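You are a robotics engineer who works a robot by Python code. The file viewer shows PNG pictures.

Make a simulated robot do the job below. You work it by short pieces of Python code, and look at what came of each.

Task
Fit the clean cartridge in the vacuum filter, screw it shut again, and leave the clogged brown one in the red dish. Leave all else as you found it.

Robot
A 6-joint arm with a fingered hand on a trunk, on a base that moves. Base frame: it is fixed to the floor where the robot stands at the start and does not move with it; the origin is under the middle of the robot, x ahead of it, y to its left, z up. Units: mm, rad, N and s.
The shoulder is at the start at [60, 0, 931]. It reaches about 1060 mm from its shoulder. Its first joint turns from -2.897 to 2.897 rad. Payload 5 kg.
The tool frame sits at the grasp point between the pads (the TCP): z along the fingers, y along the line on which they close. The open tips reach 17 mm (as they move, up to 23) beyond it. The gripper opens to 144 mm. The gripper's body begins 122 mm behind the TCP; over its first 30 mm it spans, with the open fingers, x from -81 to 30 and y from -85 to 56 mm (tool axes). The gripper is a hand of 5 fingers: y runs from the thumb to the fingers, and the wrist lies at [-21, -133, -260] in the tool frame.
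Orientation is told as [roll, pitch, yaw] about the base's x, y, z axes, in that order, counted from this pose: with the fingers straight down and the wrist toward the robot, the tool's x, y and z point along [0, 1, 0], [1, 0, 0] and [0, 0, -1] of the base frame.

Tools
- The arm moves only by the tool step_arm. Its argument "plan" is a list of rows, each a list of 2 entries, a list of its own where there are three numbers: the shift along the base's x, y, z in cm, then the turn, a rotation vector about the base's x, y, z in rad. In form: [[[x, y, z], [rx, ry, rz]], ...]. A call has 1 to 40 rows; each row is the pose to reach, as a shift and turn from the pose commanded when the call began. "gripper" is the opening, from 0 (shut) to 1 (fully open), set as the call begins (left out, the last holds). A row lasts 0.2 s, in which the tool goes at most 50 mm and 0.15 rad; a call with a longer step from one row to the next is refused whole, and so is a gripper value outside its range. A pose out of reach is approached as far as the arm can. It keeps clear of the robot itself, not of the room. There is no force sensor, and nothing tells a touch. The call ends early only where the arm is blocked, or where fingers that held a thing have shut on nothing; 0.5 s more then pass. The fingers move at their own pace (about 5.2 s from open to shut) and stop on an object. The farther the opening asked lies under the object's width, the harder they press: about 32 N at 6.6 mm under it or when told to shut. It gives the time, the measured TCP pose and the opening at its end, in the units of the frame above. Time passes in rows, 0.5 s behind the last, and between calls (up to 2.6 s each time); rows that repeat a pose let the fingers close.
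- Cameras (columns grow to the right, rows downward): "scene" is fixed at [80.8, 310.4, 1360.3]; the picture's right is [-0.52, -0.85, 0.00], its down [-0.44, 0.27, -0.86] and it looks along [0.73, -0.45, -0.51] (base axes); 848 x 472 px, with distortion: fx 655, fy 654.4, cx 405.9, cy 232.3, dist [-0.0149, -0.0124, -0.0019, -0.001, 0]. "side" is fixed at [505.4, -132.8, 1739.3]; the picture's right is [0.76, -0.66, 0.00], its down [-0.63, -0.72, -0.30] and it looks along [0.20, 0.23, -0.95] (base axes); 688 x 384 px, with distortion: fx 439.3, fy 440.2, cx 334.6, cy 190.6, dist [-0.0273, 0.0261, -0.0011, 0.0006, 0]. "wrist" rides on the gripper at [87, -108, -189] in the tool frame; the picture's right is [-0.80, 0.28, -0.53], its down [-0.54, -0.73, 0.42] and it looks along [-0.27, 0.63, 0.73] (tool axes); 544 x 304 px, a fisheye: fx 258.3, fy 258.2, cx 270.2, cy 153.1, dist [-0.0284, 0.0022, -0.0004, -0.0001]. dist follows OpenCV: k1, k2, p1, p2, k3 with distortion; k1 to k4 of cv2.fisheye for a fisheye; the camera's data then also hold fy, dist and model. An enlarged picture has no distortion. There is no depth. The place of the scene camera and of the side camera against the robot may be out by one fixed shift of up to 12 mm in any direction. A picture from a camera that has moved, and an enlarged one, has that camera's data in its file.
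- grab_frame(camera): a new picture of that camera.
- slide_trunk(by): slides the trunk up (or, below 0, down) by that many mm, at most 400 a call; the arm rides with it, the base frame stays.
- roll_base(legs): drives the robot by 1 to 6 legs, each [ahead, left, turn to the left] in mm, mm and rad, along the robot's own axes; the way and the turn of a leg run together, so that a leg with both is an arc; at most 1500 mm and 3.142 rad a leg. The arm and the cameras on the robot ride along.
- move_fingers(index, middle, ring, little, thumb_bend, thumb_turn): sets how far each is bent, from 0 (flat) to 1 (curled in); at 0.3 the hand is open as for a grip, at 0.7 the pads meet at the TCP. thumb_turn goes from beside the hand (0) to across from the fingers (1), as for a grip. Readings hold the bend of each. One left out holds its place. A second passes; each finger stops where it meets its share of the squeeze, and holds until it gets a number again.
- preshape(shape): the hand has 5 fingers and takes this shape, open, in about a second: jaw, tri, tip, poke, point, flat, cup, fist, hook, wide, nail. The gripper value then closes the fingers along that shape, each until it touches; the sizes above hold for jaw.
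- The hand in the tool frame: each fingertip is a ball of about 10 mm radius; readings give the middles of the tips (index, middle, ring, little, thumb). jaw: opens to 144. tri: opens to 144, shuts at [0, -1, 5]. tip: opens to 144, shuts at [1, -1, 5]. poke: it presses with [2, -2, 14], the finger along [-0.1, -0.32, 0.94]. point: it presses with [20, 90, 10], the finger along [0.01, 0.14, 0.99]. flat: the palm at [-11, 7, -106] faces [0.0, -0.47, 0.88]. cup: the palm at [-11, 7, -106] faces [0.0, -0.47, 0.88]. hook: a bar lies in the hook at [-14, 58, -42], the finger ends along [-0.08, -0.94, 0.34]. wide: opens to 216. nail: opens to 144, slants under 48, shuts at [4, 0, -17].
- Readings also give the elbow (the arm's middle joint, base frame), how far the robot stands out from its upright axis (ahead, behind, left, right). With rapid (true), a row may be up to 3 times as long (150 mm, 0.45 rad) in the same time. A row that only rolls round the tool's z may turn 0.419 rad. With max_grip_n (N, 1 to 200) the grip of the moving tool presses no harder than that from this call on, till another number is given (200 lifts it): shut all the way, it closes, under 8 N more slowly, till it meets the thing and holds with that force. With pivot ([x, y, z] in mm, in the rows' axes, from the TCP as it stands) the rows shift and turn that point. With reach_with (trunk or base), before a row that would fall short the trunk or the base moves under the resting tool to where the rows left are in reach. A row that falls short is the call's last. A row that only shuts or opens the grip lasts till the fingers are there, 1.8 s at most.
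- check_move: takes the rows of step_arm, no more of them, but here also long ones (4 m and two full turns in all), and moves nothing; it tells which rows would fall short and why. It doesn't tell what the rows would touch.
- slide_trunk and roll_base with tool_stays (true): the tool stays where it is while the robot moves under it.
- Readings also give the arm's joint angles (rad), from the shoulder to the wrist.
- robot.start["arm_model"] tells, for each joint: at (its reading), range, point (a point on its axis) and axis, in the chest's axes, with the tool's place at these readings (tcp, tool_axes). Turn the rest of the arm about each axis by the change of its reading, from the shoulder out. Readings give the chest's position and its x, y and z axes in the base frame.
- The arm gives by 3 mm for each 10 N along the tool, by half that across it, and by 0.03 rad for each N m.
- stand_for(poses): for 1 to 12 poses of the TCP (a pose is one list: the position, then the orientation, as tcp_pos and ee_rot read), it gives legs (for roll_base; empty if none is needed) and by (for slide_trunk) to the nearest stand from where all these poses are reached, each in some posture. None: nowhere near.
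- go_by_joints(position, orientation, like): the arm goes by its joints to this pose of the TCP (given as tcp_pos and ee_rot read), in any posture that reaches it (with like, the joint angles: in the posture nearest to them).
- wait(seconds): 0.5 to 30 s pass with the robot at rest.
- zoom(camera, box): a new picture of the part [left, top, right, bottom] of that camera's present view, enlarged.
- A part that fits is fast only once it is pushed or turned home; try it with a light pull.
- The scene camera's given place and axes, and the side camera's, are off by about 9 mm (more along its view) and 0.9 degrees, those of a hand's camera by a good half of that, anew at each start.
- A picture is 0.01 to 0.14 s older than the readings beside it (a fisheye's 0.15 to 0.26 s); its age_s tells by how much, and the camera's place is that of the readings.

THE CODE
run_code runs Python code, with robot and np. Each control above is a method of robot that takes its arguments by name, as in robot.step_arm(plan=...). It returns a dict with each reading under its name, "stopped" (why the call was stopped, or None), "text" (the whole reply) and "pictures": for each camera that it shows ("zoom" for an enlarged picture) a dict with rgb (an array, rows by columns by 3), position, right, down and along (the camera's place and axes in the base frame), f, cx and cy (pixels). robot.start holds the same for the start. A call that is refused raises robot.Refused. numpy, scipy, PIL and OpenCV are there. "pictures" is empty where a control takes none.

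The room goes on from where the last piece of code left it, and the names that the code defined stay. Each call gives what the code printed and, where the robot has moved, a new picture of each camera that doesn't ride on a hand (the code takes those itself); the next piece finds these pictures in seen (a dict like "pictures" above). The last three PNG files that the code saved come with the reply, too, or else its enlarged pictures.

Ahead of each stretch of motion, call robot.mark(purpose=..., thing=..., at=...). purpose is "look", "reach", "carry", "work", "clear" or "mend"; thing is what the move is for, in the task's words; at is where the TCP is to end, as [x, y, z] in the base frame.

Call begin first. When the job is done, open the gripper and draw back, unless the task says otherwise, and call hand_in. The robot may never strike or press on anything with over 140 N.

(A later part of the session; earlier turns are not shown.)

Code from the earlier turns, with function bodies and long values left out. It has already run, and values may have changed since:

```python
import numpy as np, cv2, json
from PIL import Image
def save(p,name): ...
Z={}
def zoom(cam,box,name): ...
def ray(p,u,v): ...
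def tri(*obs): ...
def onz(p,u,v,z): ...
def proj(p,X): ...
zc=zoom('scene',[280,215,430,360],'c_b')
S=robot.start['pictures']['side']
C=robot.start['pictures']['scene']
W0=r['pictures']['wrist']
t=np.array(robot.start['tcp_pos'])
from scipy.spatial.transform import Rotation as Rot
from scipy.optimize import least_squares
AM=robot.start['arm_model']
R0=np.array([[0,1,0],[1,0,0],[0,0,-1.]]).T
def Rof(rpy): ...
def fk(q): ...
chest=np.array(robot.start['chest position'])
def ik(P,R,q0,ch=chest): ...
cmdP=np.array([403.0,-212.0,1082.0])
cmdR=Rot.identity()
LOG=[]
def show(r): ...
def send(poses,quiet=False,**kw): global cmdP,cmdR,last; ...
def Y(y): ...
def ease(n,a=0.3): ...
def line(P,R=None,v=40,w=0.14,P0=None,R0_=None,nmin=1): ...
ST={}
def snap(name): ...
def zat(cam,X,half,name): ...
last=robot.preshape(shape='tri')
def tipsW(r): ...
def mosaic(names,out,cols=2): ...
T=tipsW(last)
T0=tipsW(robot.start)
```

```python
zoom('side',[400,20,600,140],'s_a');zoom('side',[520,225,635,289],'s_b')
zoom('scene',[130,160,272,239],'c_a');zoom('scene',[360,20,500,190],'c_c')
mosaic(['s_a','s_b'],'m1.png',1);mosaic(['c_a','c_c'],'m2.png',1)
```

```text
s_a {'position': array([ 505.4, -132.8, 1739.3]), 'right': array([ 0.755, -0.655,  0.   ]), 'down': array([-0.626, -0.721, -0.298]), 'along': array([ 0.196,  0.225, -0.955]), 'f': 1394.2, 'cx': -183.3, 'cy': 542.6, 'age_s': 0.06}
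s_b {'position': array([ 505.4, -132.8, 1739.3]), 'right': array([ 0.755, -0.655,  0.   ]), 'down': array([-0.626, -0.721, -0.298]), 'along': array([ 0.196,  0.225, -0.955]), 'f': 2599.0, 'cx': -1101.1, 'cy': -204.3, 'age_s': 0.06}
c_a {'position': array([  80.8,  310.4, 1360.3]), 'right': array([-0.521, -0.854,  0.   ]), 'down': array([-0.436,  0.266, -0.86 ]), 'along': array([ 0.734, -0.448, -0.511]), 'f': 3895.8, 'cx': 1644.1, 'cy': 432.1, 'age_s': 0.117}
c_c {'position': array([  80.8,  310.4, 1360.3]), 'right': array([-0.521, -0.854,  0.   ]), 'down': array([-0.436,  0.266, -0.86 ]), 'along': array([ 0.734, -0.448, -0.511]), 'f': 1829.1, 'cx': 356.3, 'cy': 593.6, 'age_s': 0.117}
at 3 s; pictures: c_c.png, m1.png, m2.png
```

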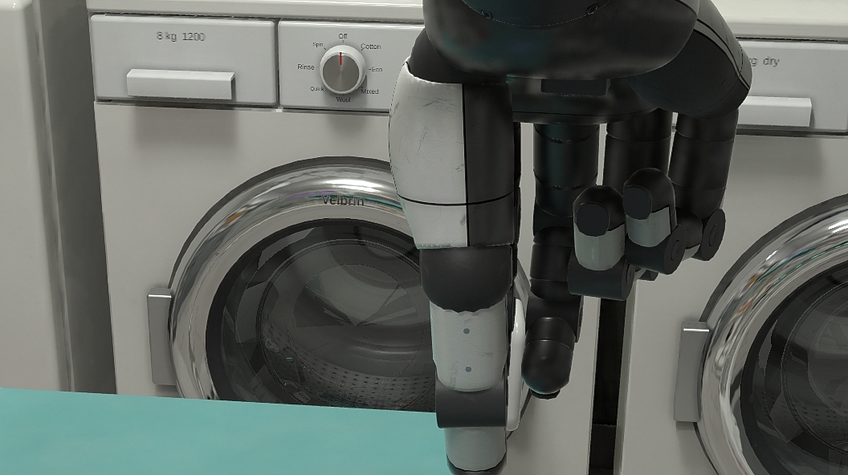

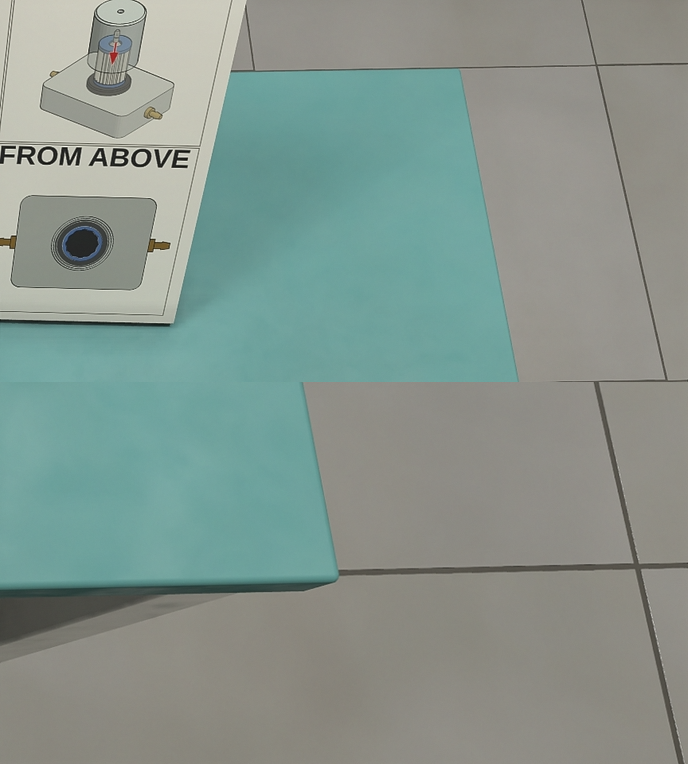

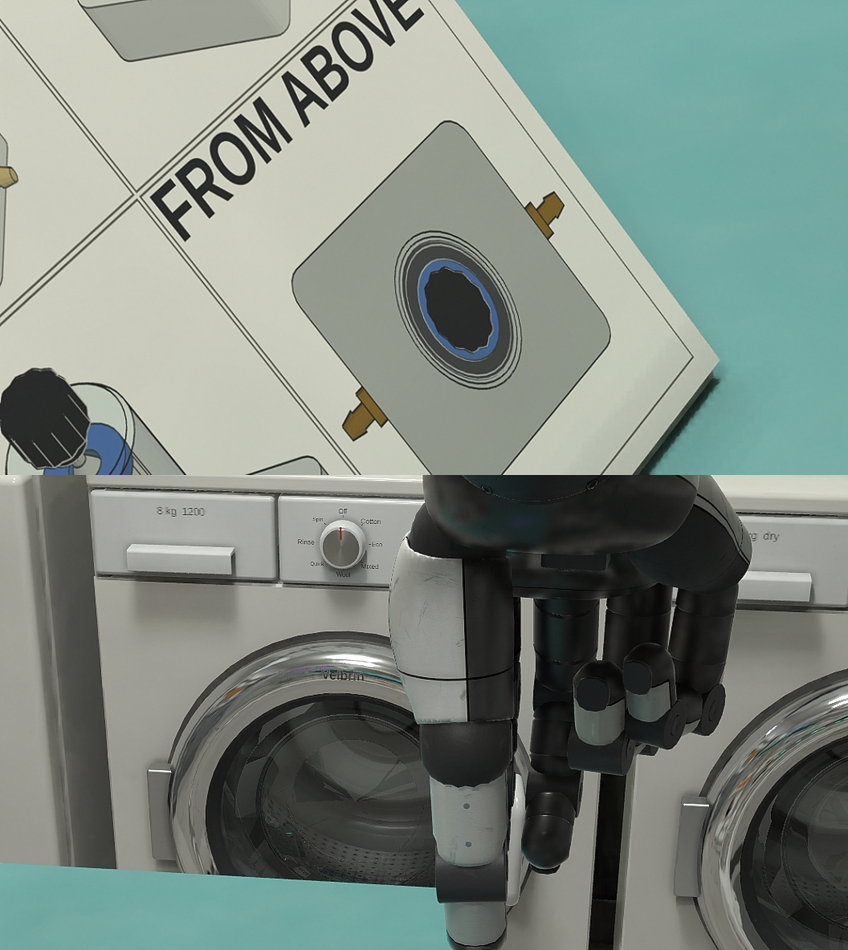

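```python
Z['S0']=S;Z['C0']=C;Z['p0_wrist']=W0
for n in ('p0','p1'):
    R=Rof(ST[n]['ee_rot']);p=Z[n+'_wrist'];print(R.T@(p['position']-ST[n]['tcp_pos']),R.T@p['right'],R.T@p['along'])
CAM={}  # picture -> (camera, stand)
def reg(cam,st,*names):
    for n in names: CAM[n]=(cam,st)
reg('side','p0','S0','s_f','s_c','s_d','s_h','s_a','s_b');reg('scene','p0','C0','c_f','c_b','c_h');reg('scene','p1','c1','c1_t','c_a','c_c')
reg('wrist','p0','w0_f','w0_c','w0_a','p0_wrist');reg('wrist','p1','w1_f','w1_t','w1_a','p1_wrist')
OBS={'knob':[('s_f',352.5,138),('c_f',405,63),('w0_f',347,181),('w1_f',354,211)],
'bL':[('s_f',121,183),('c_b',343,416),('w0_f',112,307),('w1_f',219,404)],
'bR':[('s_f',551,242),('w0_f',449,348),('w1_f',421,182)],
'shR':[('s_a',174,323),('c_a',719,361),('w0_f',475,84),('w1_a',190,282)],
'shK':[('s_a',82.5,243),('c_a',458,309),('w1_a',74,245),('w0_a',414,335)],
'shL':[('S0',265,117.5),('c_b',192,459),('w0_c',316,414)],
'shT':[('c_b',223,13),('w0_a',452,234)],
'tc':[('s_b',338,198),('C0',457,169),('w1_a',503,326),('w0_a',527,444)],
'tf':[('s_a',461,69),('w1_a',135,73),('w0_a',468,334)],
'wm':[('c_c',341,72),('w1_a',509,101)],
'cart':[('s_c',329,158),('w0_c',145,457.5),('w0_a',114.5,362)]}
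TIP=[('w1_t',0,253,107),('w1_t',1,319,149),('w1_t',4,192,388),('c1_t',1,475,73),('c1_t',4,327,250),('c_h',0,389,287),('c_h',1,421,279),('c_h',2,453,262),('c_h',4,693,415)]
def corr(p,dP,dR):
    q=dict(p);q['position']=p['position']+dP
    for k in('right','down','along'): q[k]=dR@p[k]
    return q
def fixcam(p,cam,st,cal,dpose=np.zeros(6)):
    c=cal[cam]
    if cam!='wrist': return corr(p,c[:3],Rot.from_rotvec(c[3:]/1000).as_matrix())
    R=Rof(ST[st]['ee_rot']) if isinstance(st,str) else Rof(st['ee_rot']); t=np.array((ST[st] if isinstance(st,str) else st)['tcp_pos'])
    q=corr(p,R@c[:3],Rot.from_rotvec(R@c[3:]/1000).as_matrix())
    D=Rot.from_rotvec(dpose[3:]/1000).as_matrix()
    return corr(q,dpose[:3]+(D-np.eye(3))@(q['position']-t),D)
def BA(verbose=True):
    global CAL,PTS,DP
    sts=sorted({s for c,s in CAM.values()});names=list(OBS)
    X0=np.array([tri(*[(Z[n],u,v) for n,u,v in OBS[k]])[0] for k in names])
    def un(x):
        return {c:x[6*i:6*i+6] for i,c in enumerate(('scene','side','wrist'))},{s:x[18+6*i:24+6*i] for i,s in enumerate(sts)},dict(zip(names,x[18+6*len(sts):].reshape(-1,3)))
    def f(x,pr=False):
        cal,dp,X=un(x);res=[];P={n:fixcam(Z[n],*CAM[n],cal,dp[CAM[n][1]]) for n in CAM}
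        for k in names:
            for n,u,v in OBS[k]:
                e=proj(P[n],X[k])-[u,v];res+=list(e/1.0)
                if pr and np.abs(e).max()>1.5:print(k,n,e)
        for n,i,u,v in TIP:
            s=CAM[n][1];Xt=tipsW(ST[s])[i]+dp[s][:3];e=(proj(P[n],Xt)-[u,v])*np.linalg.norm(Xt-P[n]['position'])/P[n]['f'];res+=list(e/1.2)
            if pr:print('tip',n,i,e)
        res+=[(X['bL'][2]-X['bR'][2])/0.3,(X['shL'][2]-X['shR'][2])/1,(X['tc'][2]-X['tf'][2])/1.5]
        res+=list(((X['bL']+X['bR'])/2-X['knob'])[:2]/0.5)
        for c,sp,sr in(('scene',9,12),('side',9,12),('wrist',4,7)): res+=list(cal[c][:3]/sp)+list(cal[c][3:]/sr)
        for s in sts: res+=list(dp[s][:3]/0.5)+list(dp[s][3:]/1.5)
        return np.array(res)
    s=least_squares(f,np.r_[np.zeros(18+6*len(sts)),X0.ravel()],loss='soft_l1',f_scale=2)
    CAL,DP,PTS=un(s.x);f(s.x,verbose);sd=un(np.sqrt(np.diag(np.linalg.inv(s.jac.T@s.jac))))
    print('cost',s.cost,len(s.fun)-len(s.x))
    for c in CAL:print(c,CAL[c],sd[0][c])
    if verbose:
        for c in DP:print(c,DP[c])
    for k in PTS:print(k,PTS[k].round(1),sd[2][k].round(1))
BA()
```

```text
[  89.58  -107.289 -186.711] [-0.796  0.285 -0.535] [-0.268  0.626  0.732]
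[  88.405 -108.697 -187.947] [-0.795  0.283 -0.537] [-0.27   0.628  0.73 ]
bL c_b [ 1.722 -0.79 ]
shR w1_a [ 0.778 -2.507]
shL S0 [-19.739  75.101]
shL w0_c [ 2.522 43.258]
shT w0_a [ -1.531 149.816]
tc C0 [-1.6    0.446]
tc w1_a [1.612 0.686]
tip w1_t 0 [-0.302 -1.092]
tip w1_t 1 [-0.56  -0.554]
tip w1_t 4 [0.221 0.428]
tip c1_t 1 [0.317 0.644]
tip c1_t 4 [1.041 0.065]
tip c_h 0 [0.379 1.791]
tip c_h 1 [-0.407  0.296]
tip c_h 2 [-2.328 -1.219]
tip c_h 4 [ 2.305 -0.664]
cost 820.7385072761488 62
scene [ -6.689  -6.126 -13.297   7.624   5.361  -2.308] [2.596 3.027 2.952 3.462 3.427 3.979]
side [ -2.013  -3.971 -15.815  -2.516  -5.344   9.852] [3.187 3.543 3.488 4.368 3.593 4.001]
wrist [-4.717 -3.006 -2.157 -3.217 -4.467  0.308] [1.199 1.36  1.676 2.943 3.015 3.632]
p0 [ 0.038 -0.144 -0.25  -0.346  0.234  1.394]
p1 [-0.012  0.175  0.329 -0.11  -0.495 -1.288]
knob [699.8   0.8 923.8] [1.2 1.3 1.5]
bL [644.8  63.6 820.5] [1.3 1.4 1.9]
bR [755.9 -62.7 820.6] [1.3 1.3 1.9]
shR [997.7  38.2 809.9] [2.9 2.1 2.9]
shK [963.8 112.3 864.5] [2.7 2.1 2.6]
shL [537.1 158.  925.5] [2.3 1.7 2.2]
shT [982.7 -30.1 799.1] [10.4  4.2  6.8]
tc [ 987.4 -364.3  803.4] [3.2 2.7 3.9]
tf [1326.2   50.1  803.7] [5.9 3.2 4. ]
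wm [1787.2 -724.6  800.7] [80.7 50.3 28.5]
cart [466.1 278.1 855.6] [2.  2.7 3. ]
at 3 s; pictures: none, as the robot has not moved
```

```python
OBS['shL']=[('S0',265,117.5),('C0',105,409),('w0_c',316,414)]
OBS['shT']=[('C0',133,60),('w0_a',452,234)]
HEp=np.array([88.,-108,-188]);M=np.array([[-0.7955,0.284,-0.536],[-0.54,-0.727,0.421],[-0.269,0.627,0.731]]).T
U,_,Vt=np.linalg.svd(M);HER=U@Vt
def fixcam(p,cam,st,cal,dpose=np.zeros(6)):
    c=cal[cam]
    if cam!='wrist': return corr(p,c[:3],Rot.from_rotvec(c[3:]/1000).as_matrix())
    s=ST[st] if isinstance(st,str) else st
    R=Rot.from_rotvec(dpose[3:]/1000).as_matrix()@Rof(s['ee_rot']); t=np.array(s['tcp_pos'])+dpose[:3]
    q=dict(p);q['position']=t+R@(HEp+c[:3]);A=R@Rot.from_rotvec(c[3:]/1000).as_matrix()@HER
    q['right'],q['down'],q['along']=A.T
    return q
BA()
```

```text
shR w1_a [ 0.589 -2.816]
tc w1_a [1.552 0.559]
tip w1_t 0 [ 0.186 -0.394]
tip w1_t 1 [-0.128  0.147]
tip w1_t 4 [0.271 0.972]
tip c1_t 1 [ 0.847 -0.146]
tip c1_t 4 [ 1.138 -0.389]
tip c_h 0 [0.332 1.64 ]
tip c_h 1 [-0.318  0.078]
tip c_h 2 [-2.106 -1.463]
tip c_h 4 [0.756 0.386]
cost 21.622997870621578 62
scene [-9.757 -8.986 -7.336 12.605 11.847  4.588] [2.402 2.935 2.432 2.966 3.069 3.86 ]
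side [ -2.414  -6.977 -10.288   0.823  -4.906   9.755] [3.06  3.4   3.317 4.114 3.443 3.885]
wrist [-3.919 -2.217 -4.136  3.686 -4.376 -2.988] [1.153 1.352 1.594 2.655 2.816 3.598]
p0 [-0.223 -0.008 -0.01   0.052  0.755  1.356]
p1 [ 0.26   0.053  0.058 -0.492 -0.322 -1.084]
knob [701.2   2.  920.8] [1.2 1.2 1.4]
bL [645.3  65.6 816.6] [1.3 1.4 1.8]
bR [757.6 -61.9 816.6] [1.3 1.3 1.8]
shR [1005.3   41.   801.1] [2.7 2.  2.6]
shK [969.9 115.8 857.8] [2.6 2.  2.5]
shL [689.5 324.7 801.5] [2.7 2.4 2.7]
shT [1101.1  153.  1064.3] [6.6 2.7 3. ]
tc [ 994.5 -367.9  793. ] [3.1 2.6 3.6]
tf [1340.1   53.6  793. ] [5.6 3.2 3.8]
wm [1736.9 -683.3  807.4] [64.2 39.5 23. ]
cart [464.9 282.7 852.7] [1.9 2.6 2.9]
at 3 s; pictures: none, as the robot has not moved
```

```python
robot.mark(purpose='reach',thing='knob of the vacuum filter',at=[701,2,920])
r=send(line([701,2,962],Y(-1.6),v=45))
snap('p2')
zat('wrist',[701,2,880],70,'w2_f');zat('scene',[701,2,935],72,'c2_t');zoom('wrist',[0,0,272,152],'w2_a')
mosaic(['w2_f','w2_a'],'m1.png');save(Z['c2_t'],'c2_t.png');save(Z['p2_wrist'],'w.png')
def Pc(n,cam=None,st=None):
    if cam is None: cam,st=CAM[n]
    return fixcam(Z[n],cam,st,CAL,DP.get(st,np.zeros(6)) if isinstance(st,str) else np.zeros(6))
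reg('wrist','p2','w2_f','w2_a','p2_wrist');reg('scene','p2','c2_t')
T=tipsW(last)
for n in ('w2_f','c2_t','w2_a'): print(n,[proj(Pc(n),T[i]).round(1) for i in (0,1,4)],{k:proj(Pc(n),PTS[k]).round(1) for k in ('knob','bL','bR','tc','tf','shR','wm')})
```

```text
t 6.0 tcp [701.3, 1.9, 961.5] rot [0.002, 0.0, -1.6] w 60.9 stopped None
   tips [[11.9, 40.2, 4.8], [-12.3, 40.1, 4.9], [-35.6, -10.2, -79.4], [-50.6, -11.7, -88.3], [-0.1, -40.8, 4.0]] bend [0.54, 0.53, 0.95, 0.96, 0.52, 1.0] | cmd [701.   2. 962.] [ 0.   0.  -1.6]
w2_a {'position': array([ 790.7,  107.8, 1150.7]), 'right': array([-0.804, -0.263,  0.533]), 'down': array([-0.523,  0.739, -0.425]), 'along': array([-0.282, -0.62 , -0.732]), 'f': 252.7, 'cx': 541.8, 'cy': 541.8, 'age_s': 0.198}
w2_f [array([406.8,  32.7]), array([466.6,  73.1]), array([350.8, 295.9])] {'knob': array([340.6, 191.1]), 'bL': array([282.1, 469.9]), 'bR': array([172.5,  60.9]), 'tc': array([  41.8, -518.3]), 'tf': array([-3207.5, -1058. ]), 'shR': array([-763.1,  -65.6]), 'wm': array([ -863.6, -1649.9])}
c2_t [array([531. , -22.2]), array([583.3,  26.5]), array([203.7,  94.5])] {'knob': array([393.4, 194.7]), 'bL': array([268.1, 821.6]), 'bR': array([541.1, 379.5]), 'tc': array([1008.8, -188.9]), 'tf': array([-565.4, -282.4]), 'shR': array([-200.8,  107.7]), 'wm': array([ 678.7, -917.5])}
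w2_a [array([536.4, 553.8]), array([554.8, 566.2]), array([519.2, 634.9])] {'knob': array([516. , 602.6]), 'bL': array([498. , 688.5]), 'bR': array([464.2, 562.5]), 'tc': array([424. , 384.1]), 'tf': array([-576.9,  217.8]), 'shR': array([176.1, 523.5]), 'wm': array([145.1,  35.5])}
at 6 s; pictures: scene, side, m1.png, c2_t.png, w.png
```

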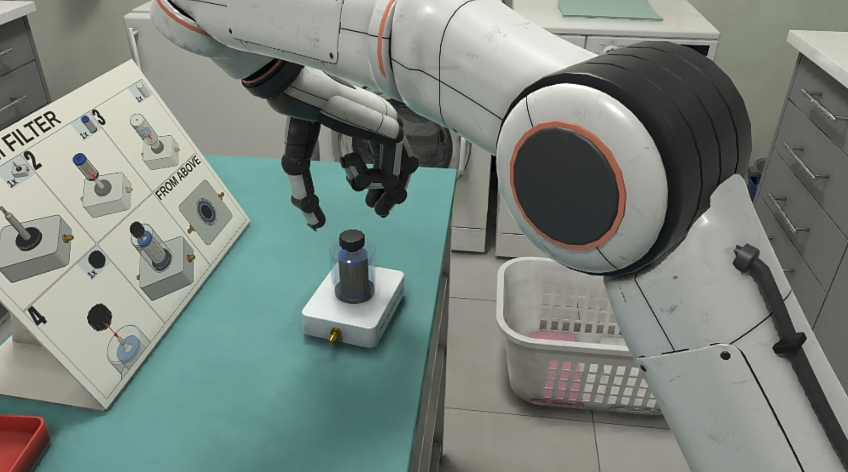

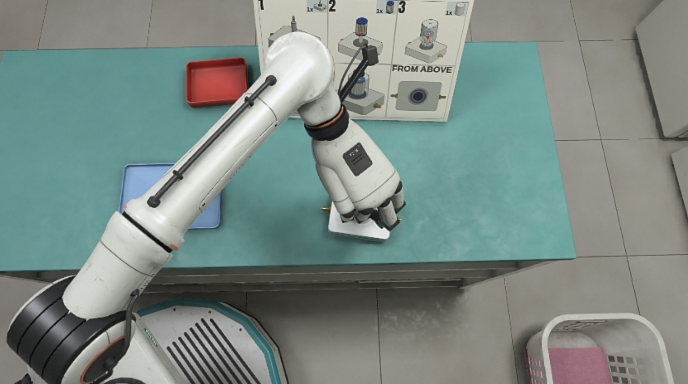

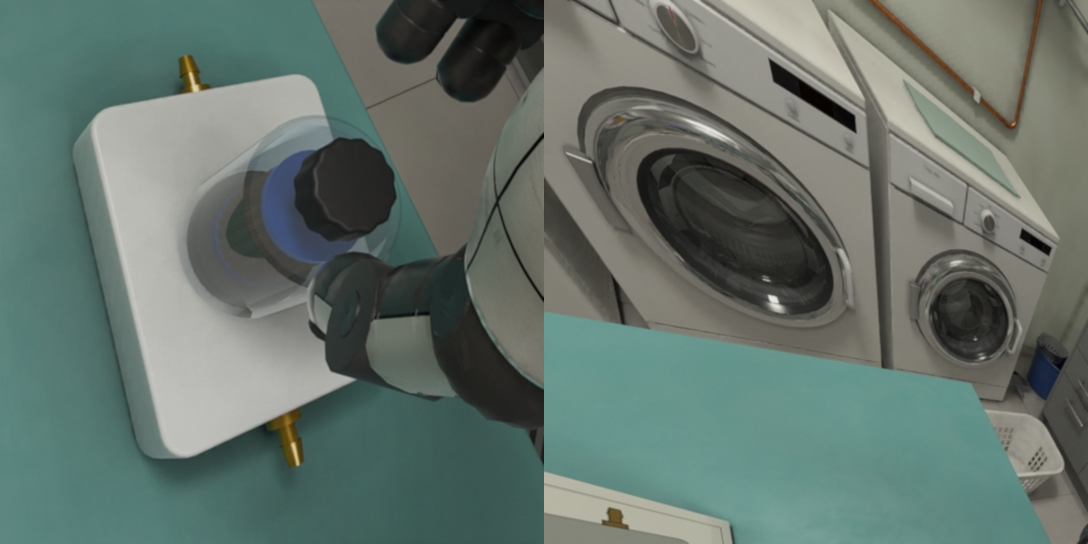

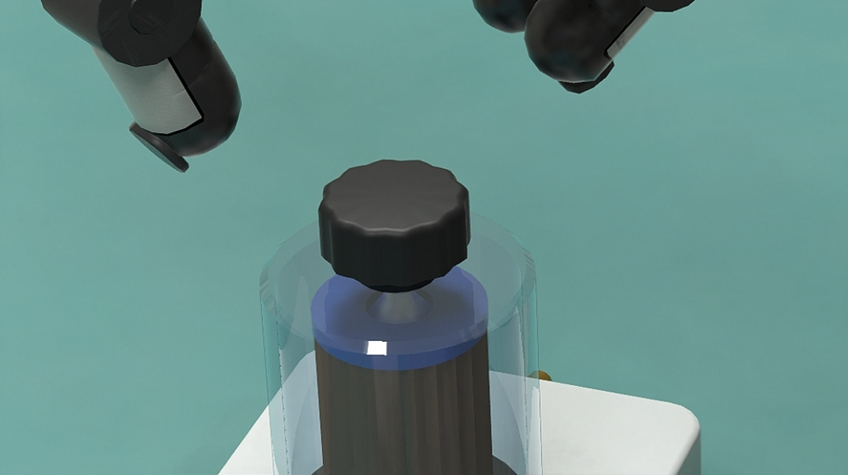

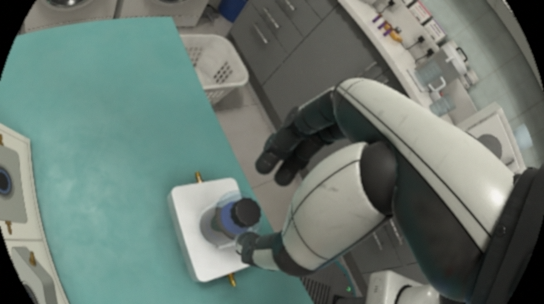

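```python
OBS['knob']+=[('w2_f',354,186)];OBS['bL']+=[('w2_f',295,464)];OBS['bR']+=[('w2_f',185,57)]
OBS['tc']+=[('w2_a',427,382)];OBS['shR']+=[('w2_a',186,521)];OBS['wm']+=[('w2_a',134,29)]
TIP+=[('c2_t',4,190,105),('c2_t',1,572,36)]
BA()
def circ(img,p,c,rad,col=(255,0,0),s=1,ax=None):
    a=np.linspace(0,2*np.pi,48,endpoint=False)
    e1,e2=np.array([1.,0,0]),np.array([0,1.,0])
    if ax is not None:
        ax=np.array(ax)/np.linalg.norm(ax);e1=np.cross(e2,ax);e1/=np.linalg.norm(e1);e2=np.cross(ax,e1)
    for t_ in a:
        u,v=(proj(p,np.array(c)+rad*(np.cos(t_)*e1+np.sin(t_)*e2))+0.5)*s-0.5
        if abs(u)<1e4 and abs(v)<1e4: cv2.circle(img,(int(round(u)),int(round(v))),1,col,-1)
def over(n,rings,s=1,p=None):
    img=cv2.resize(Z[n]['rgb'].copy(),None,fx=s,fy=s,interpolation=cv2.INTER_CUBIC);p=Pc(n) if p is None else p
    cols=[(255,0,0),(255,255,0),(0,255,0),(255,0,255),(0,255,255),(255,128,0),(255,255,255)]
    for i,g in enumerate(rings): circ(img,p,g[0],g[1],cols[i%7],s,g[2] if len(g)>2 else None)
    return img
K=PTS['knob'].copy();dz=np.array([0,0,1.])
rings=[(K,16),(K-14*dz,16),(K-18*dz,30),(K-90*dz,30),(K-28*dz,19)]
Image.fromarray(over('c_f',rings,2)).save('a.png');Image.fromarray(over('w2_f',rings,2)).save('b.png');Image.fromarray(over('w0_f',rings,2)).save('c.png')
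```

```text
bL c_b [ 1.509 -0.417]
shR w1_a [ 1.043 -2.637]
tc w1_a [1.824 0.676]
tc w2_a [0.111 1.57 ]
tip w1_t 0 [-0.014 -1.139]
tip w1_t 1 [-0.337 -0.591]
tip w1_t 4 [0.186 0.22 ]
tip c1_t 1 [0.682 0.289]
tip c1_t 4 [1.036 0.304]
tip c_h 0 [-0.135  1.648]
tip c_h 1 [-0.74   0.016]
tip c_h 2 [-2.482 -1.624]
tip c_h 4 [1.826 0.576]
tip c2_t 4 [-0.204 -0.275]
tip c2_t 1 [-0.226 -0.39 ]
cost 33.643083837611194 78
scene [ -5.693 -11.313  -9.031  13.195  10.944   1.41 ] [1.967 2.411 1.776 2.14  2.265 3.156]
side [ -1.411  -5.364 -12.933  -1.184  -2.421   9.935] [2.653 3.083 2.76  3.653 2.877 3.307]
wrist [-4.469 -2.84  -3.579  2.451 -4.428 -2.797] [0.989 1.072 1.179 2.083 2.042 2.994]
p0 [0.007 0.196 0.161 0.815 0.37  1.198]
p1 [-0.295 -0.878  0.233 -2.593 -0.026 -1.508]
p2 [ 0.31   0.598 -0.347  1.214 -0.55   0.469]
knob [698.6   0.9 923.7] [0.7 0.8 0.9]
bL [643.1  63.9 820.7] [0.8 0.9 1.1]
bR [754.2 -62.7 820.8] [0.8 0.8 1.1]
shR [998.6  38.9 806.3] [1.7 1.4 1.7]
shK [963.7 113.  862.3] [1.8 1.4 1.6]
shL [686.6 320.3 806.7] [2.  1.7 1.8]
shT [1091.9  149.4 1067.3] [6.1 2.1 2.4]
tc [ 988.6 -365.9  798.5] [2.1 2.  2.5]
tf [1329.3   51.4  798.6] [4.1 2.4 2.8]
wm [1837.2 -749.7  773.6] [18.2 13.   7.3]
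cart [464.  279.3 856.2] [1.5 2.1 2.6]
at 6 s; pictures: a.png, b.png, c.png
```

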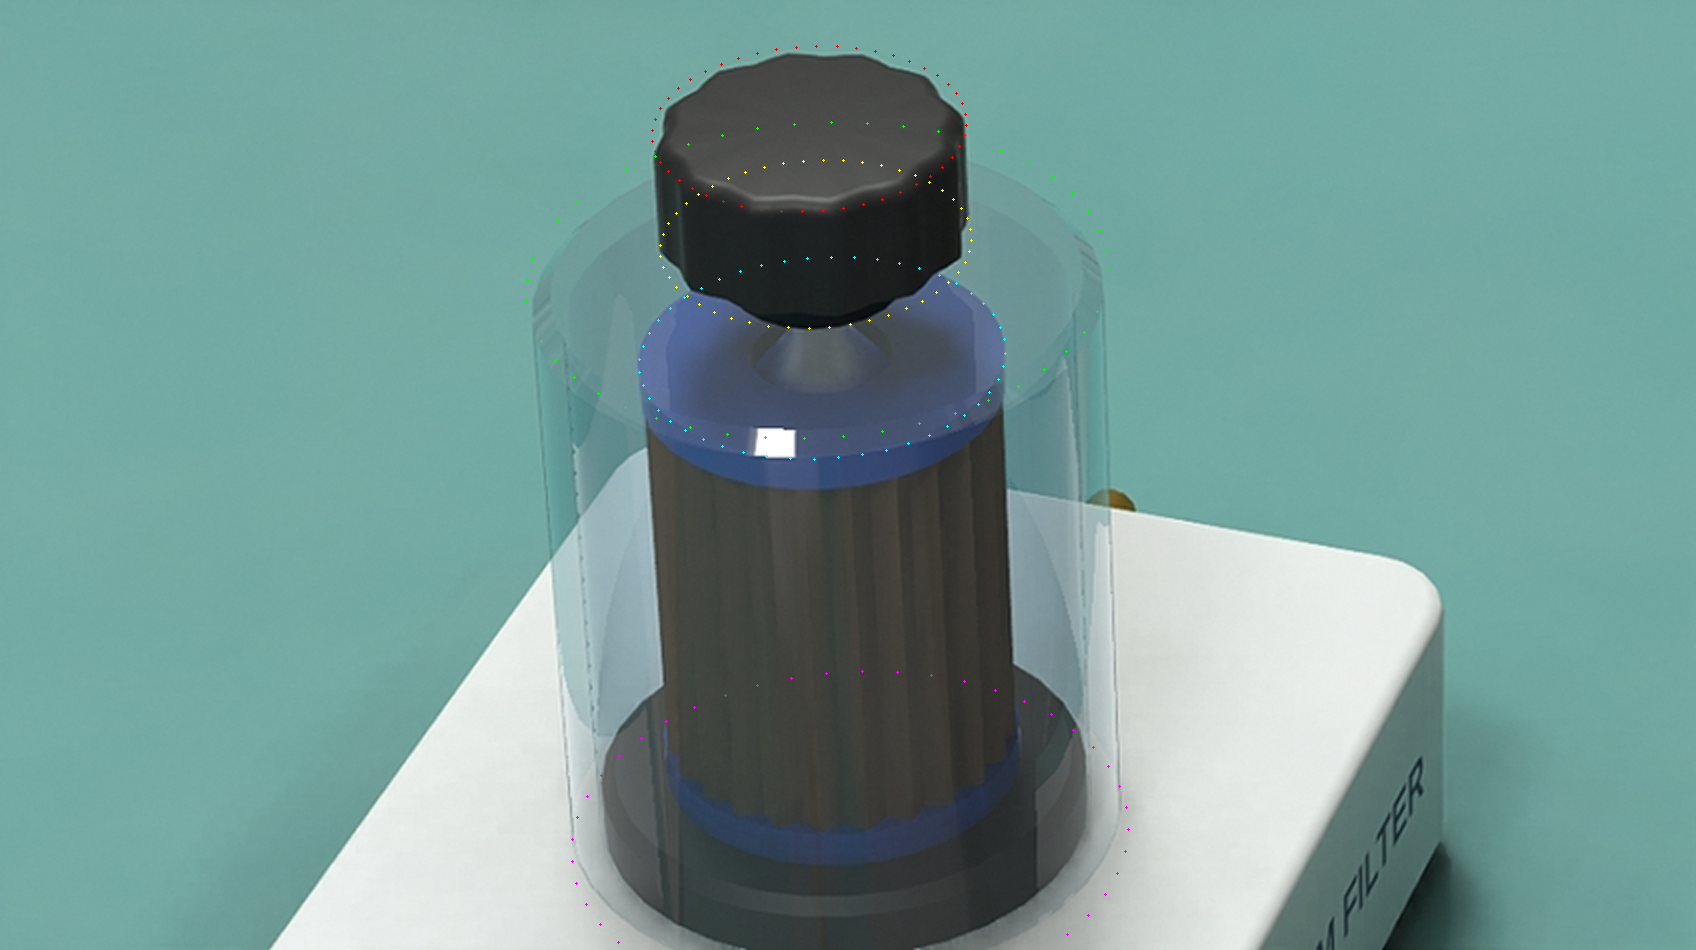

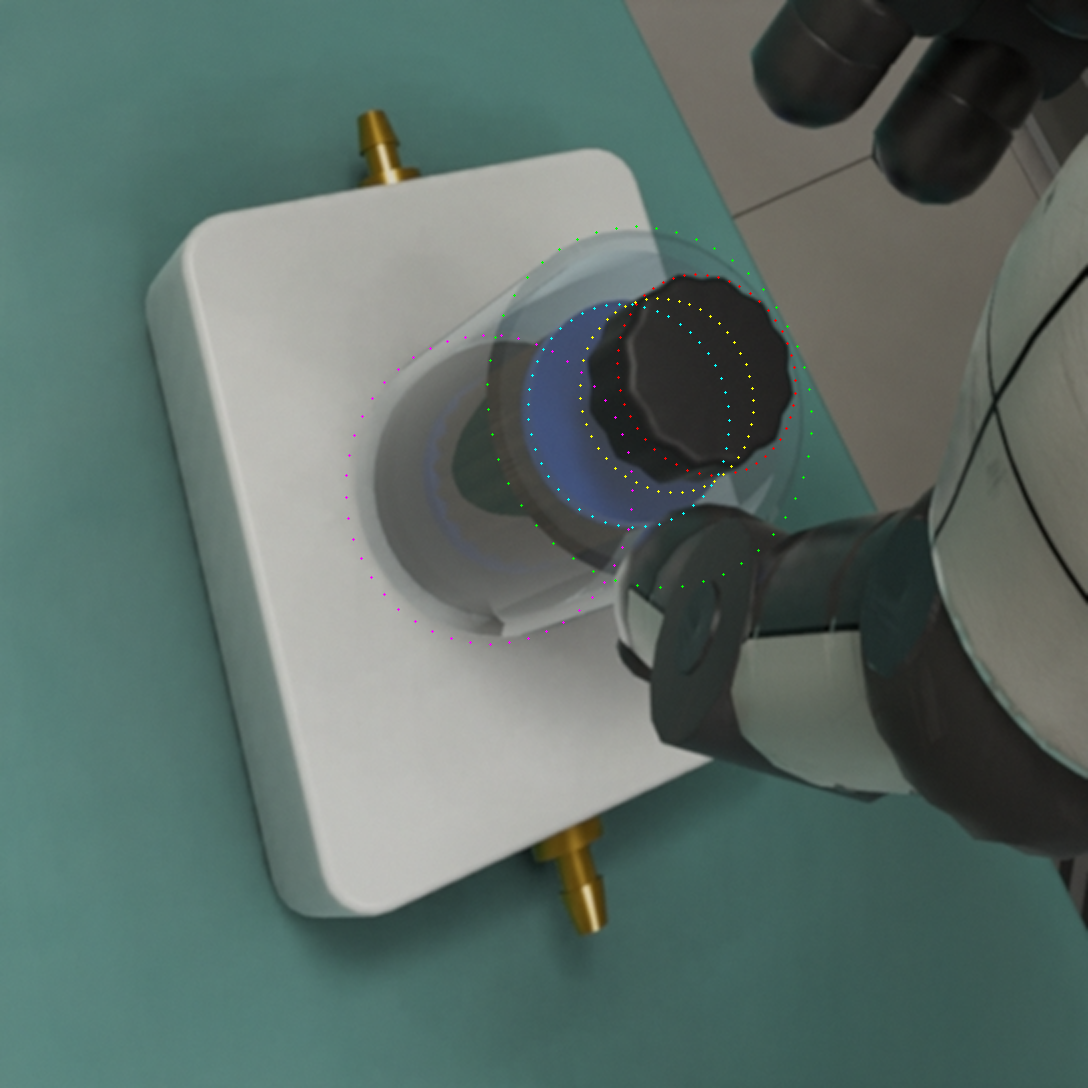

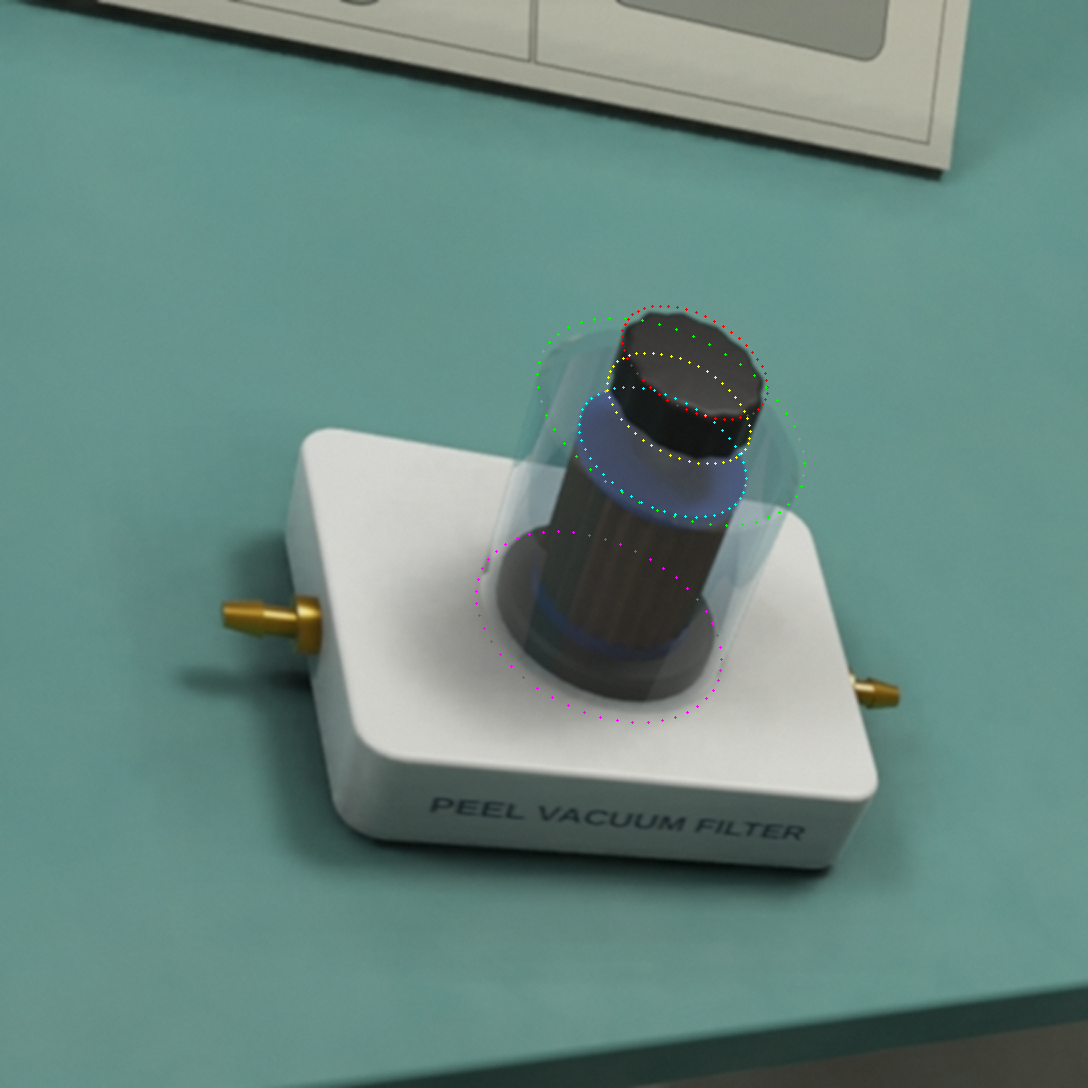

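```python
AX=np.array([698.6,0.9]);off=np.array([0,1.7,0])
def at(ax,z,y,o=None):
    o=off if o is None else np.array(o); return np.r_[ax[:2],z]-Rof([0,0,y])@o
def hold(n=1,**kw): return send([(cmdP.copy(),cmdR)]*n,**kw)
r=send(line(at(AX,922,-1.6),v=22),gripper=0.33)
r=hold(1,gripper=0.0,max_grip_n=30)
snap('p3');reg('wrist','p3','w3');reg('scene','p3','c3')
zat('wrist',[699,1,890],70,'w3');zat('scene',[699,1,915],72,'c3')
print(tipsW(last)[[0,1,4]])
```

```text
t 6.9 tcp [699.8, 1.2, 921.4] rot [0.002, 0.0, -1.6] w 49.8 stopped None
   tips [[12.4, 33.6, 5.3], [-12.4, 34.1, 5.6], [-35.2, -9.8, -78.9], [-50.6, -11.7, -88.3], [0.3, -33.9, 3.5]] bend [0.57, 0.57, 0.95, 0.96, 0.56, 1.0] | cmd [698.6   2.6 922. ] [ 0.   0.  -1.6]
t 8.6 tcp [699.7, 1.0, 920.9] rot [0.001, -0.001, -1.6] w 24.3 stopped None
   tips [[12.3, 21.9, 5.4], [-11.8, 20.1, 5.5], [-35.9, -10.4, -84.9], [-51.1, -10.2, -95.1], [0.1, -20.8, 4.0]] bend [0.63, 0.64, 0.99, 1.0, 0.63, 1.0] | cmd [698.6   2.6 922. ] [ 0.   0.  -1.6]
[[711.361 -21.255 915.534]
 [687.323 -18.753 915.408]
 [700.411  21.784 916.879]]
at 9 s; pictures: scene, side, p3_wrist.png, w3.png, c3.png
```

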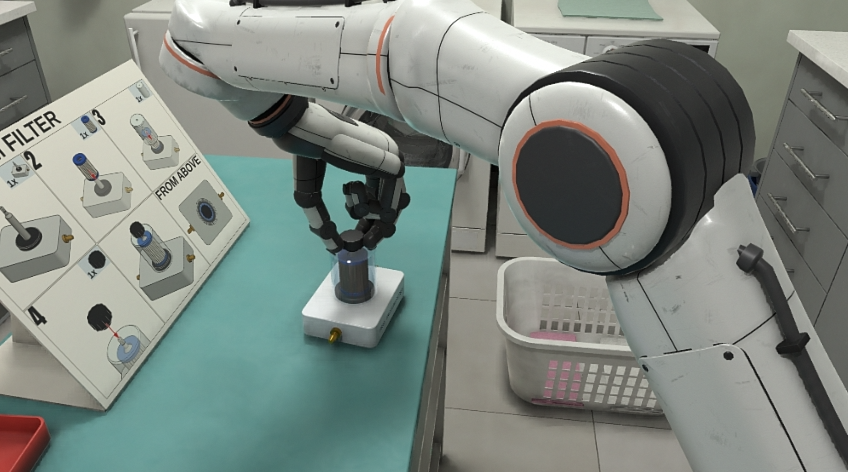

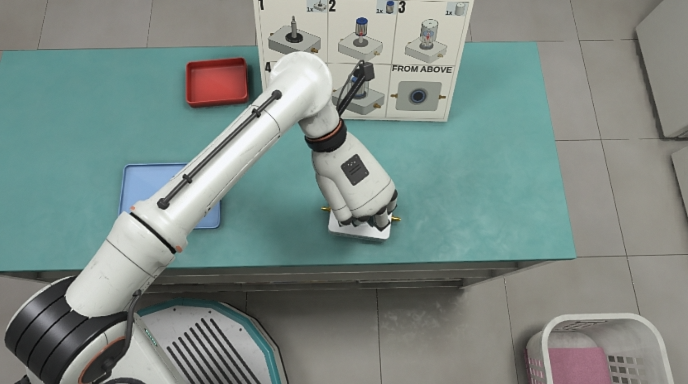

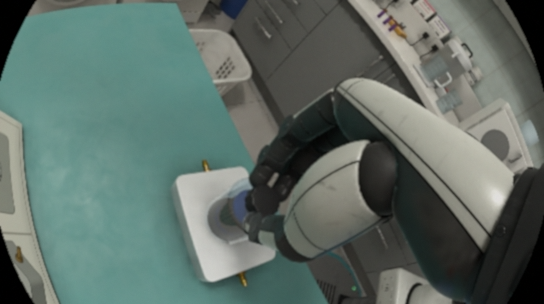

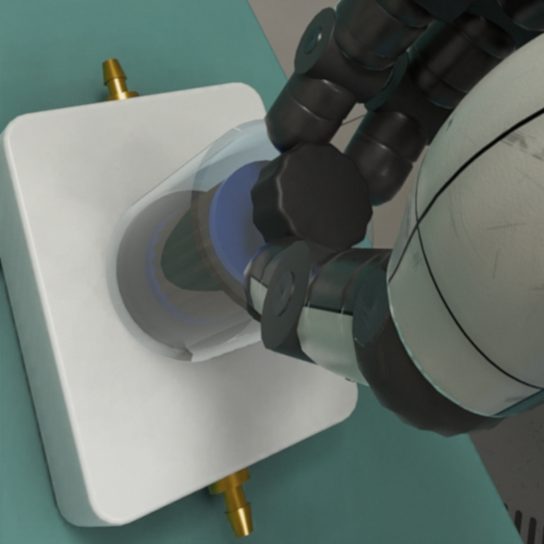

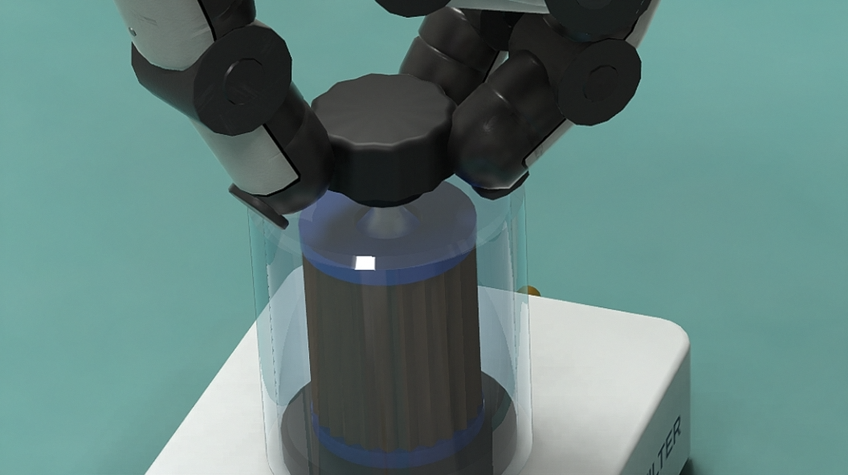

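```python
def ball(img,p,c,rad,s,col=(0,255,0)):
    u,v=(proj(p,c)+0.5)*s-0.5;d=np.array(c)-p['position'];circ(img,p,c,rad,col,s,ax=d)
for n,o in(('w3','a.png'),('c3','b.png')):
    img=over(n,[(K-0.7*dz,15.7),(K-13*dz,15.7)],2)
    for i in(0,1,4):ball(img,Pc(n),tipsW(last)[i],9.5,2)
    for k in('bL','bR'):ball(img,Pc(n),PTS[k],1.5,2)
    Image.fromarray(img).save(o)
```

```text
at 9 s; pictures: a.png, b.png
```

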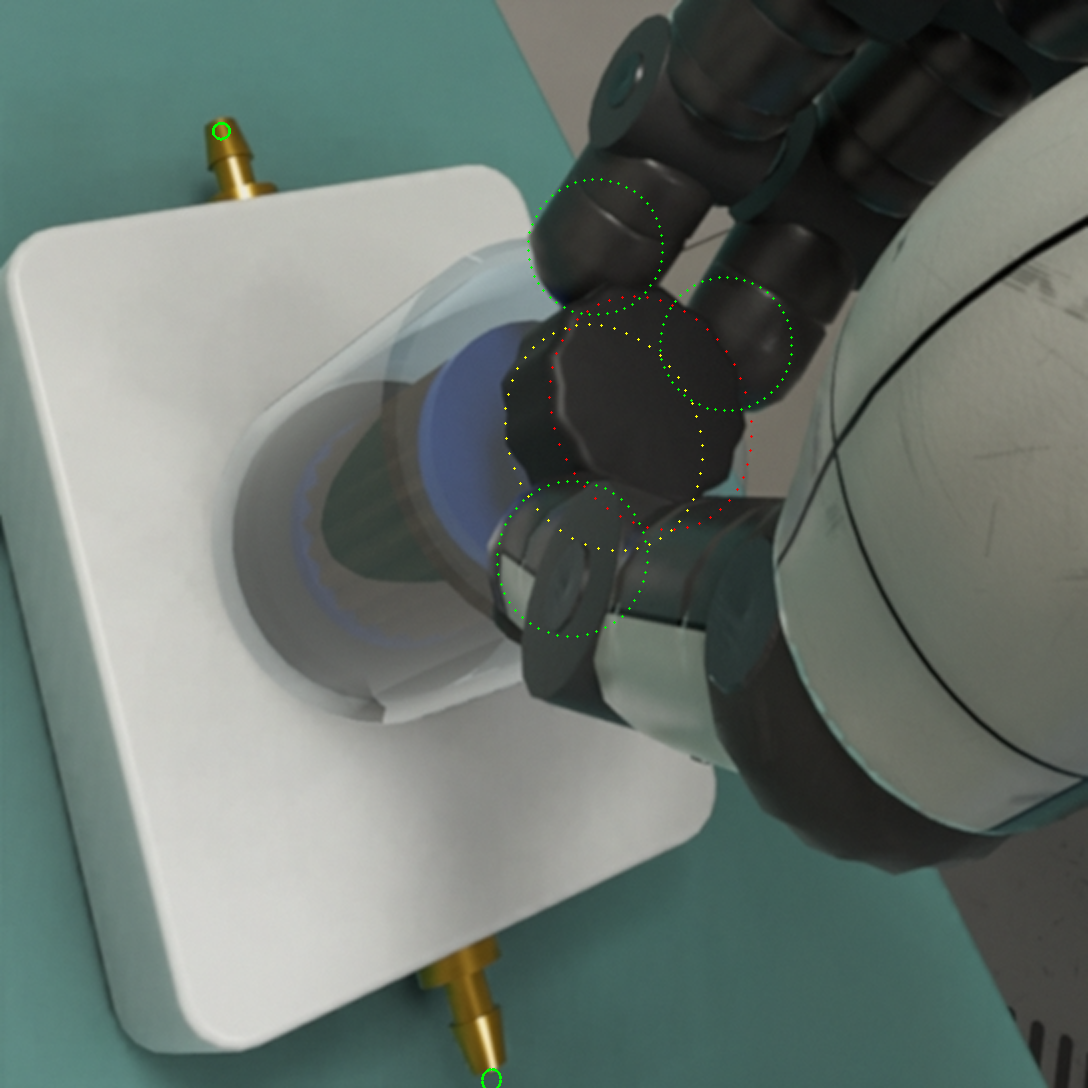

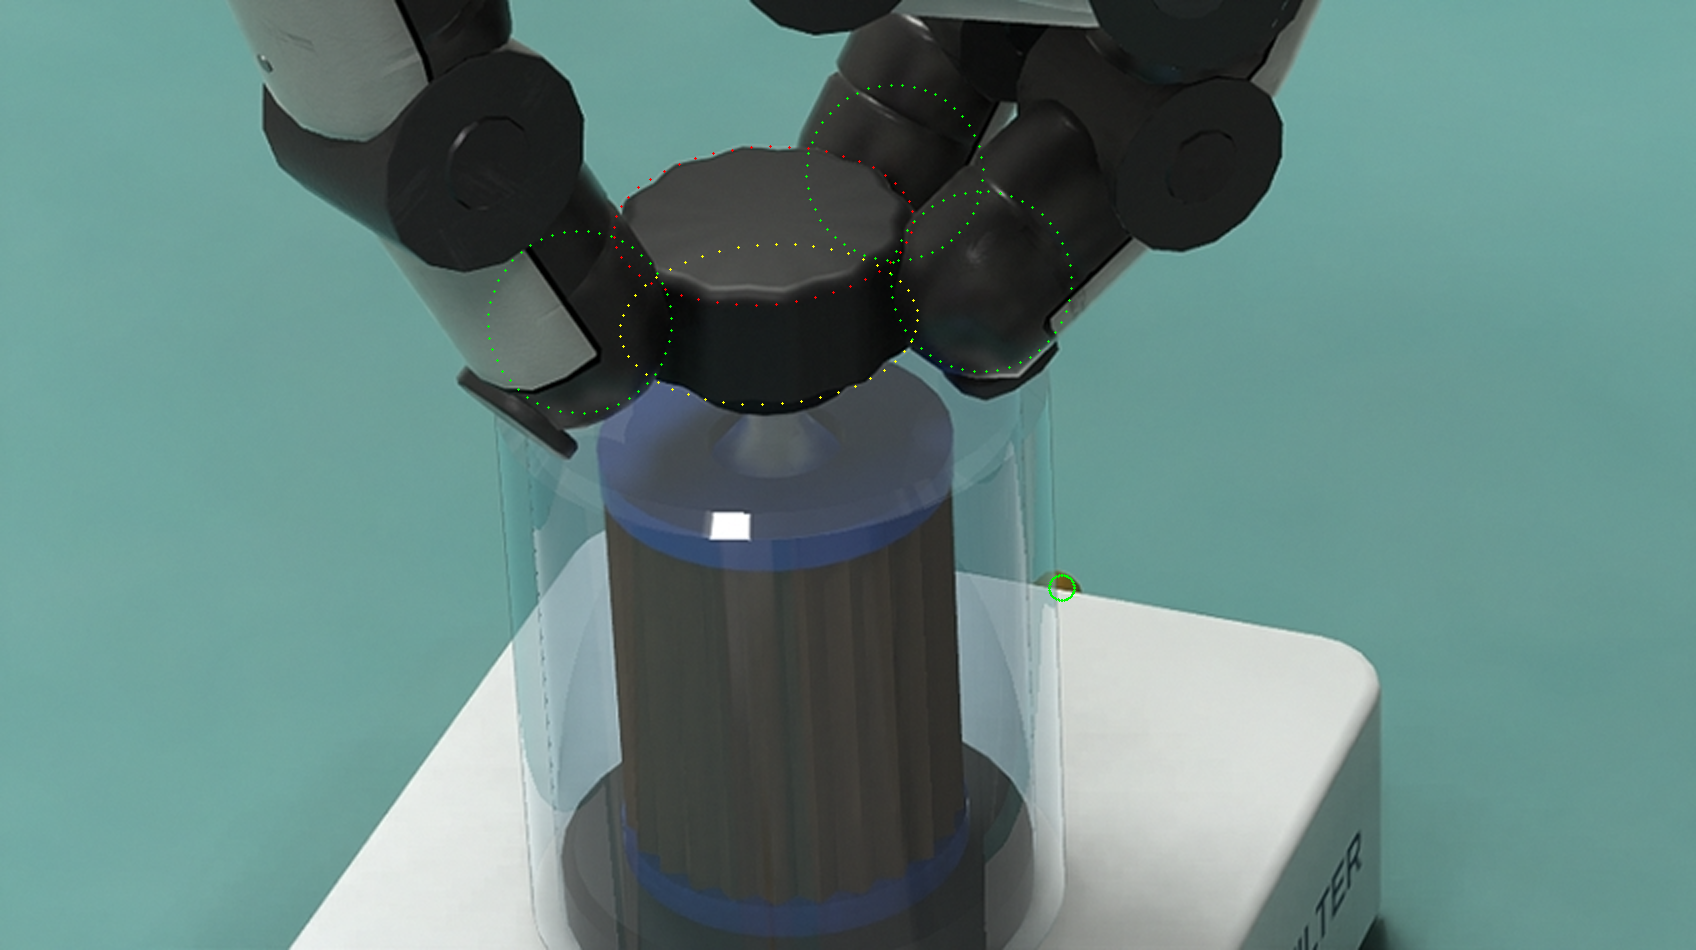

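```python
AX=np.array([699.5,-0.3]);off=np.array([0,1.5,0])
def turn(y0,y1,z0,z1,w=0.145,ax=None,o=None):
    ax=AX if ax is None else ax
    for n in range(1,41):
        s=ease(n,0.12 if abs(y1-y0)>1 else 0.3)
        if np.diff(np.r_[0,s]).max()*abs(y1-y0)<=w:break
    return [(at(ax,z0+(z1-z0)*a,y0+(y1-y0)*a,o),Y(y0+(y1-y0)*a)) for a in s]
def look(n,X=(699,1,890),Xc=(699,1,915),hw=70,hc=72):
    snap('p'+n);reg('wrist','p'+n,'w'+n,'p'+n+'_wrist');reg('scene','p'+n,'c'+n)
    zat('wrist',X,hw,'w'+n);zat('scene',Xc,hc,'c'+n)
robot.mark(purpose='work',thing='knob of the vacuum filter',at=[699.5,-0.3,922])
r=send(turn(-1.6,-1.25,921.5,921.6,w=0.1))
look('4')
```

```text
t 10.1 tcp [699.5, 1.7, 921.9] rot [0.001, 0.003, -1.252] w 22.5 stopped None
   tips [[11.5, 21.2, 4.7], [-13.4, 19.6, 4.8], [-35.0, -5.0, -93.4], [-52.9, -6.8, -100.6], [0.1, -23.2, 4.0]] bend [0.64, 0.65, 1.0, 1.0, 0.64, 1.0] | cmd [699.    1.1 921.6] [ 0.    0.   -1.25]
at 10 s; pictures: scene, side, p4_wrist.png, w4.png, c4.png
```

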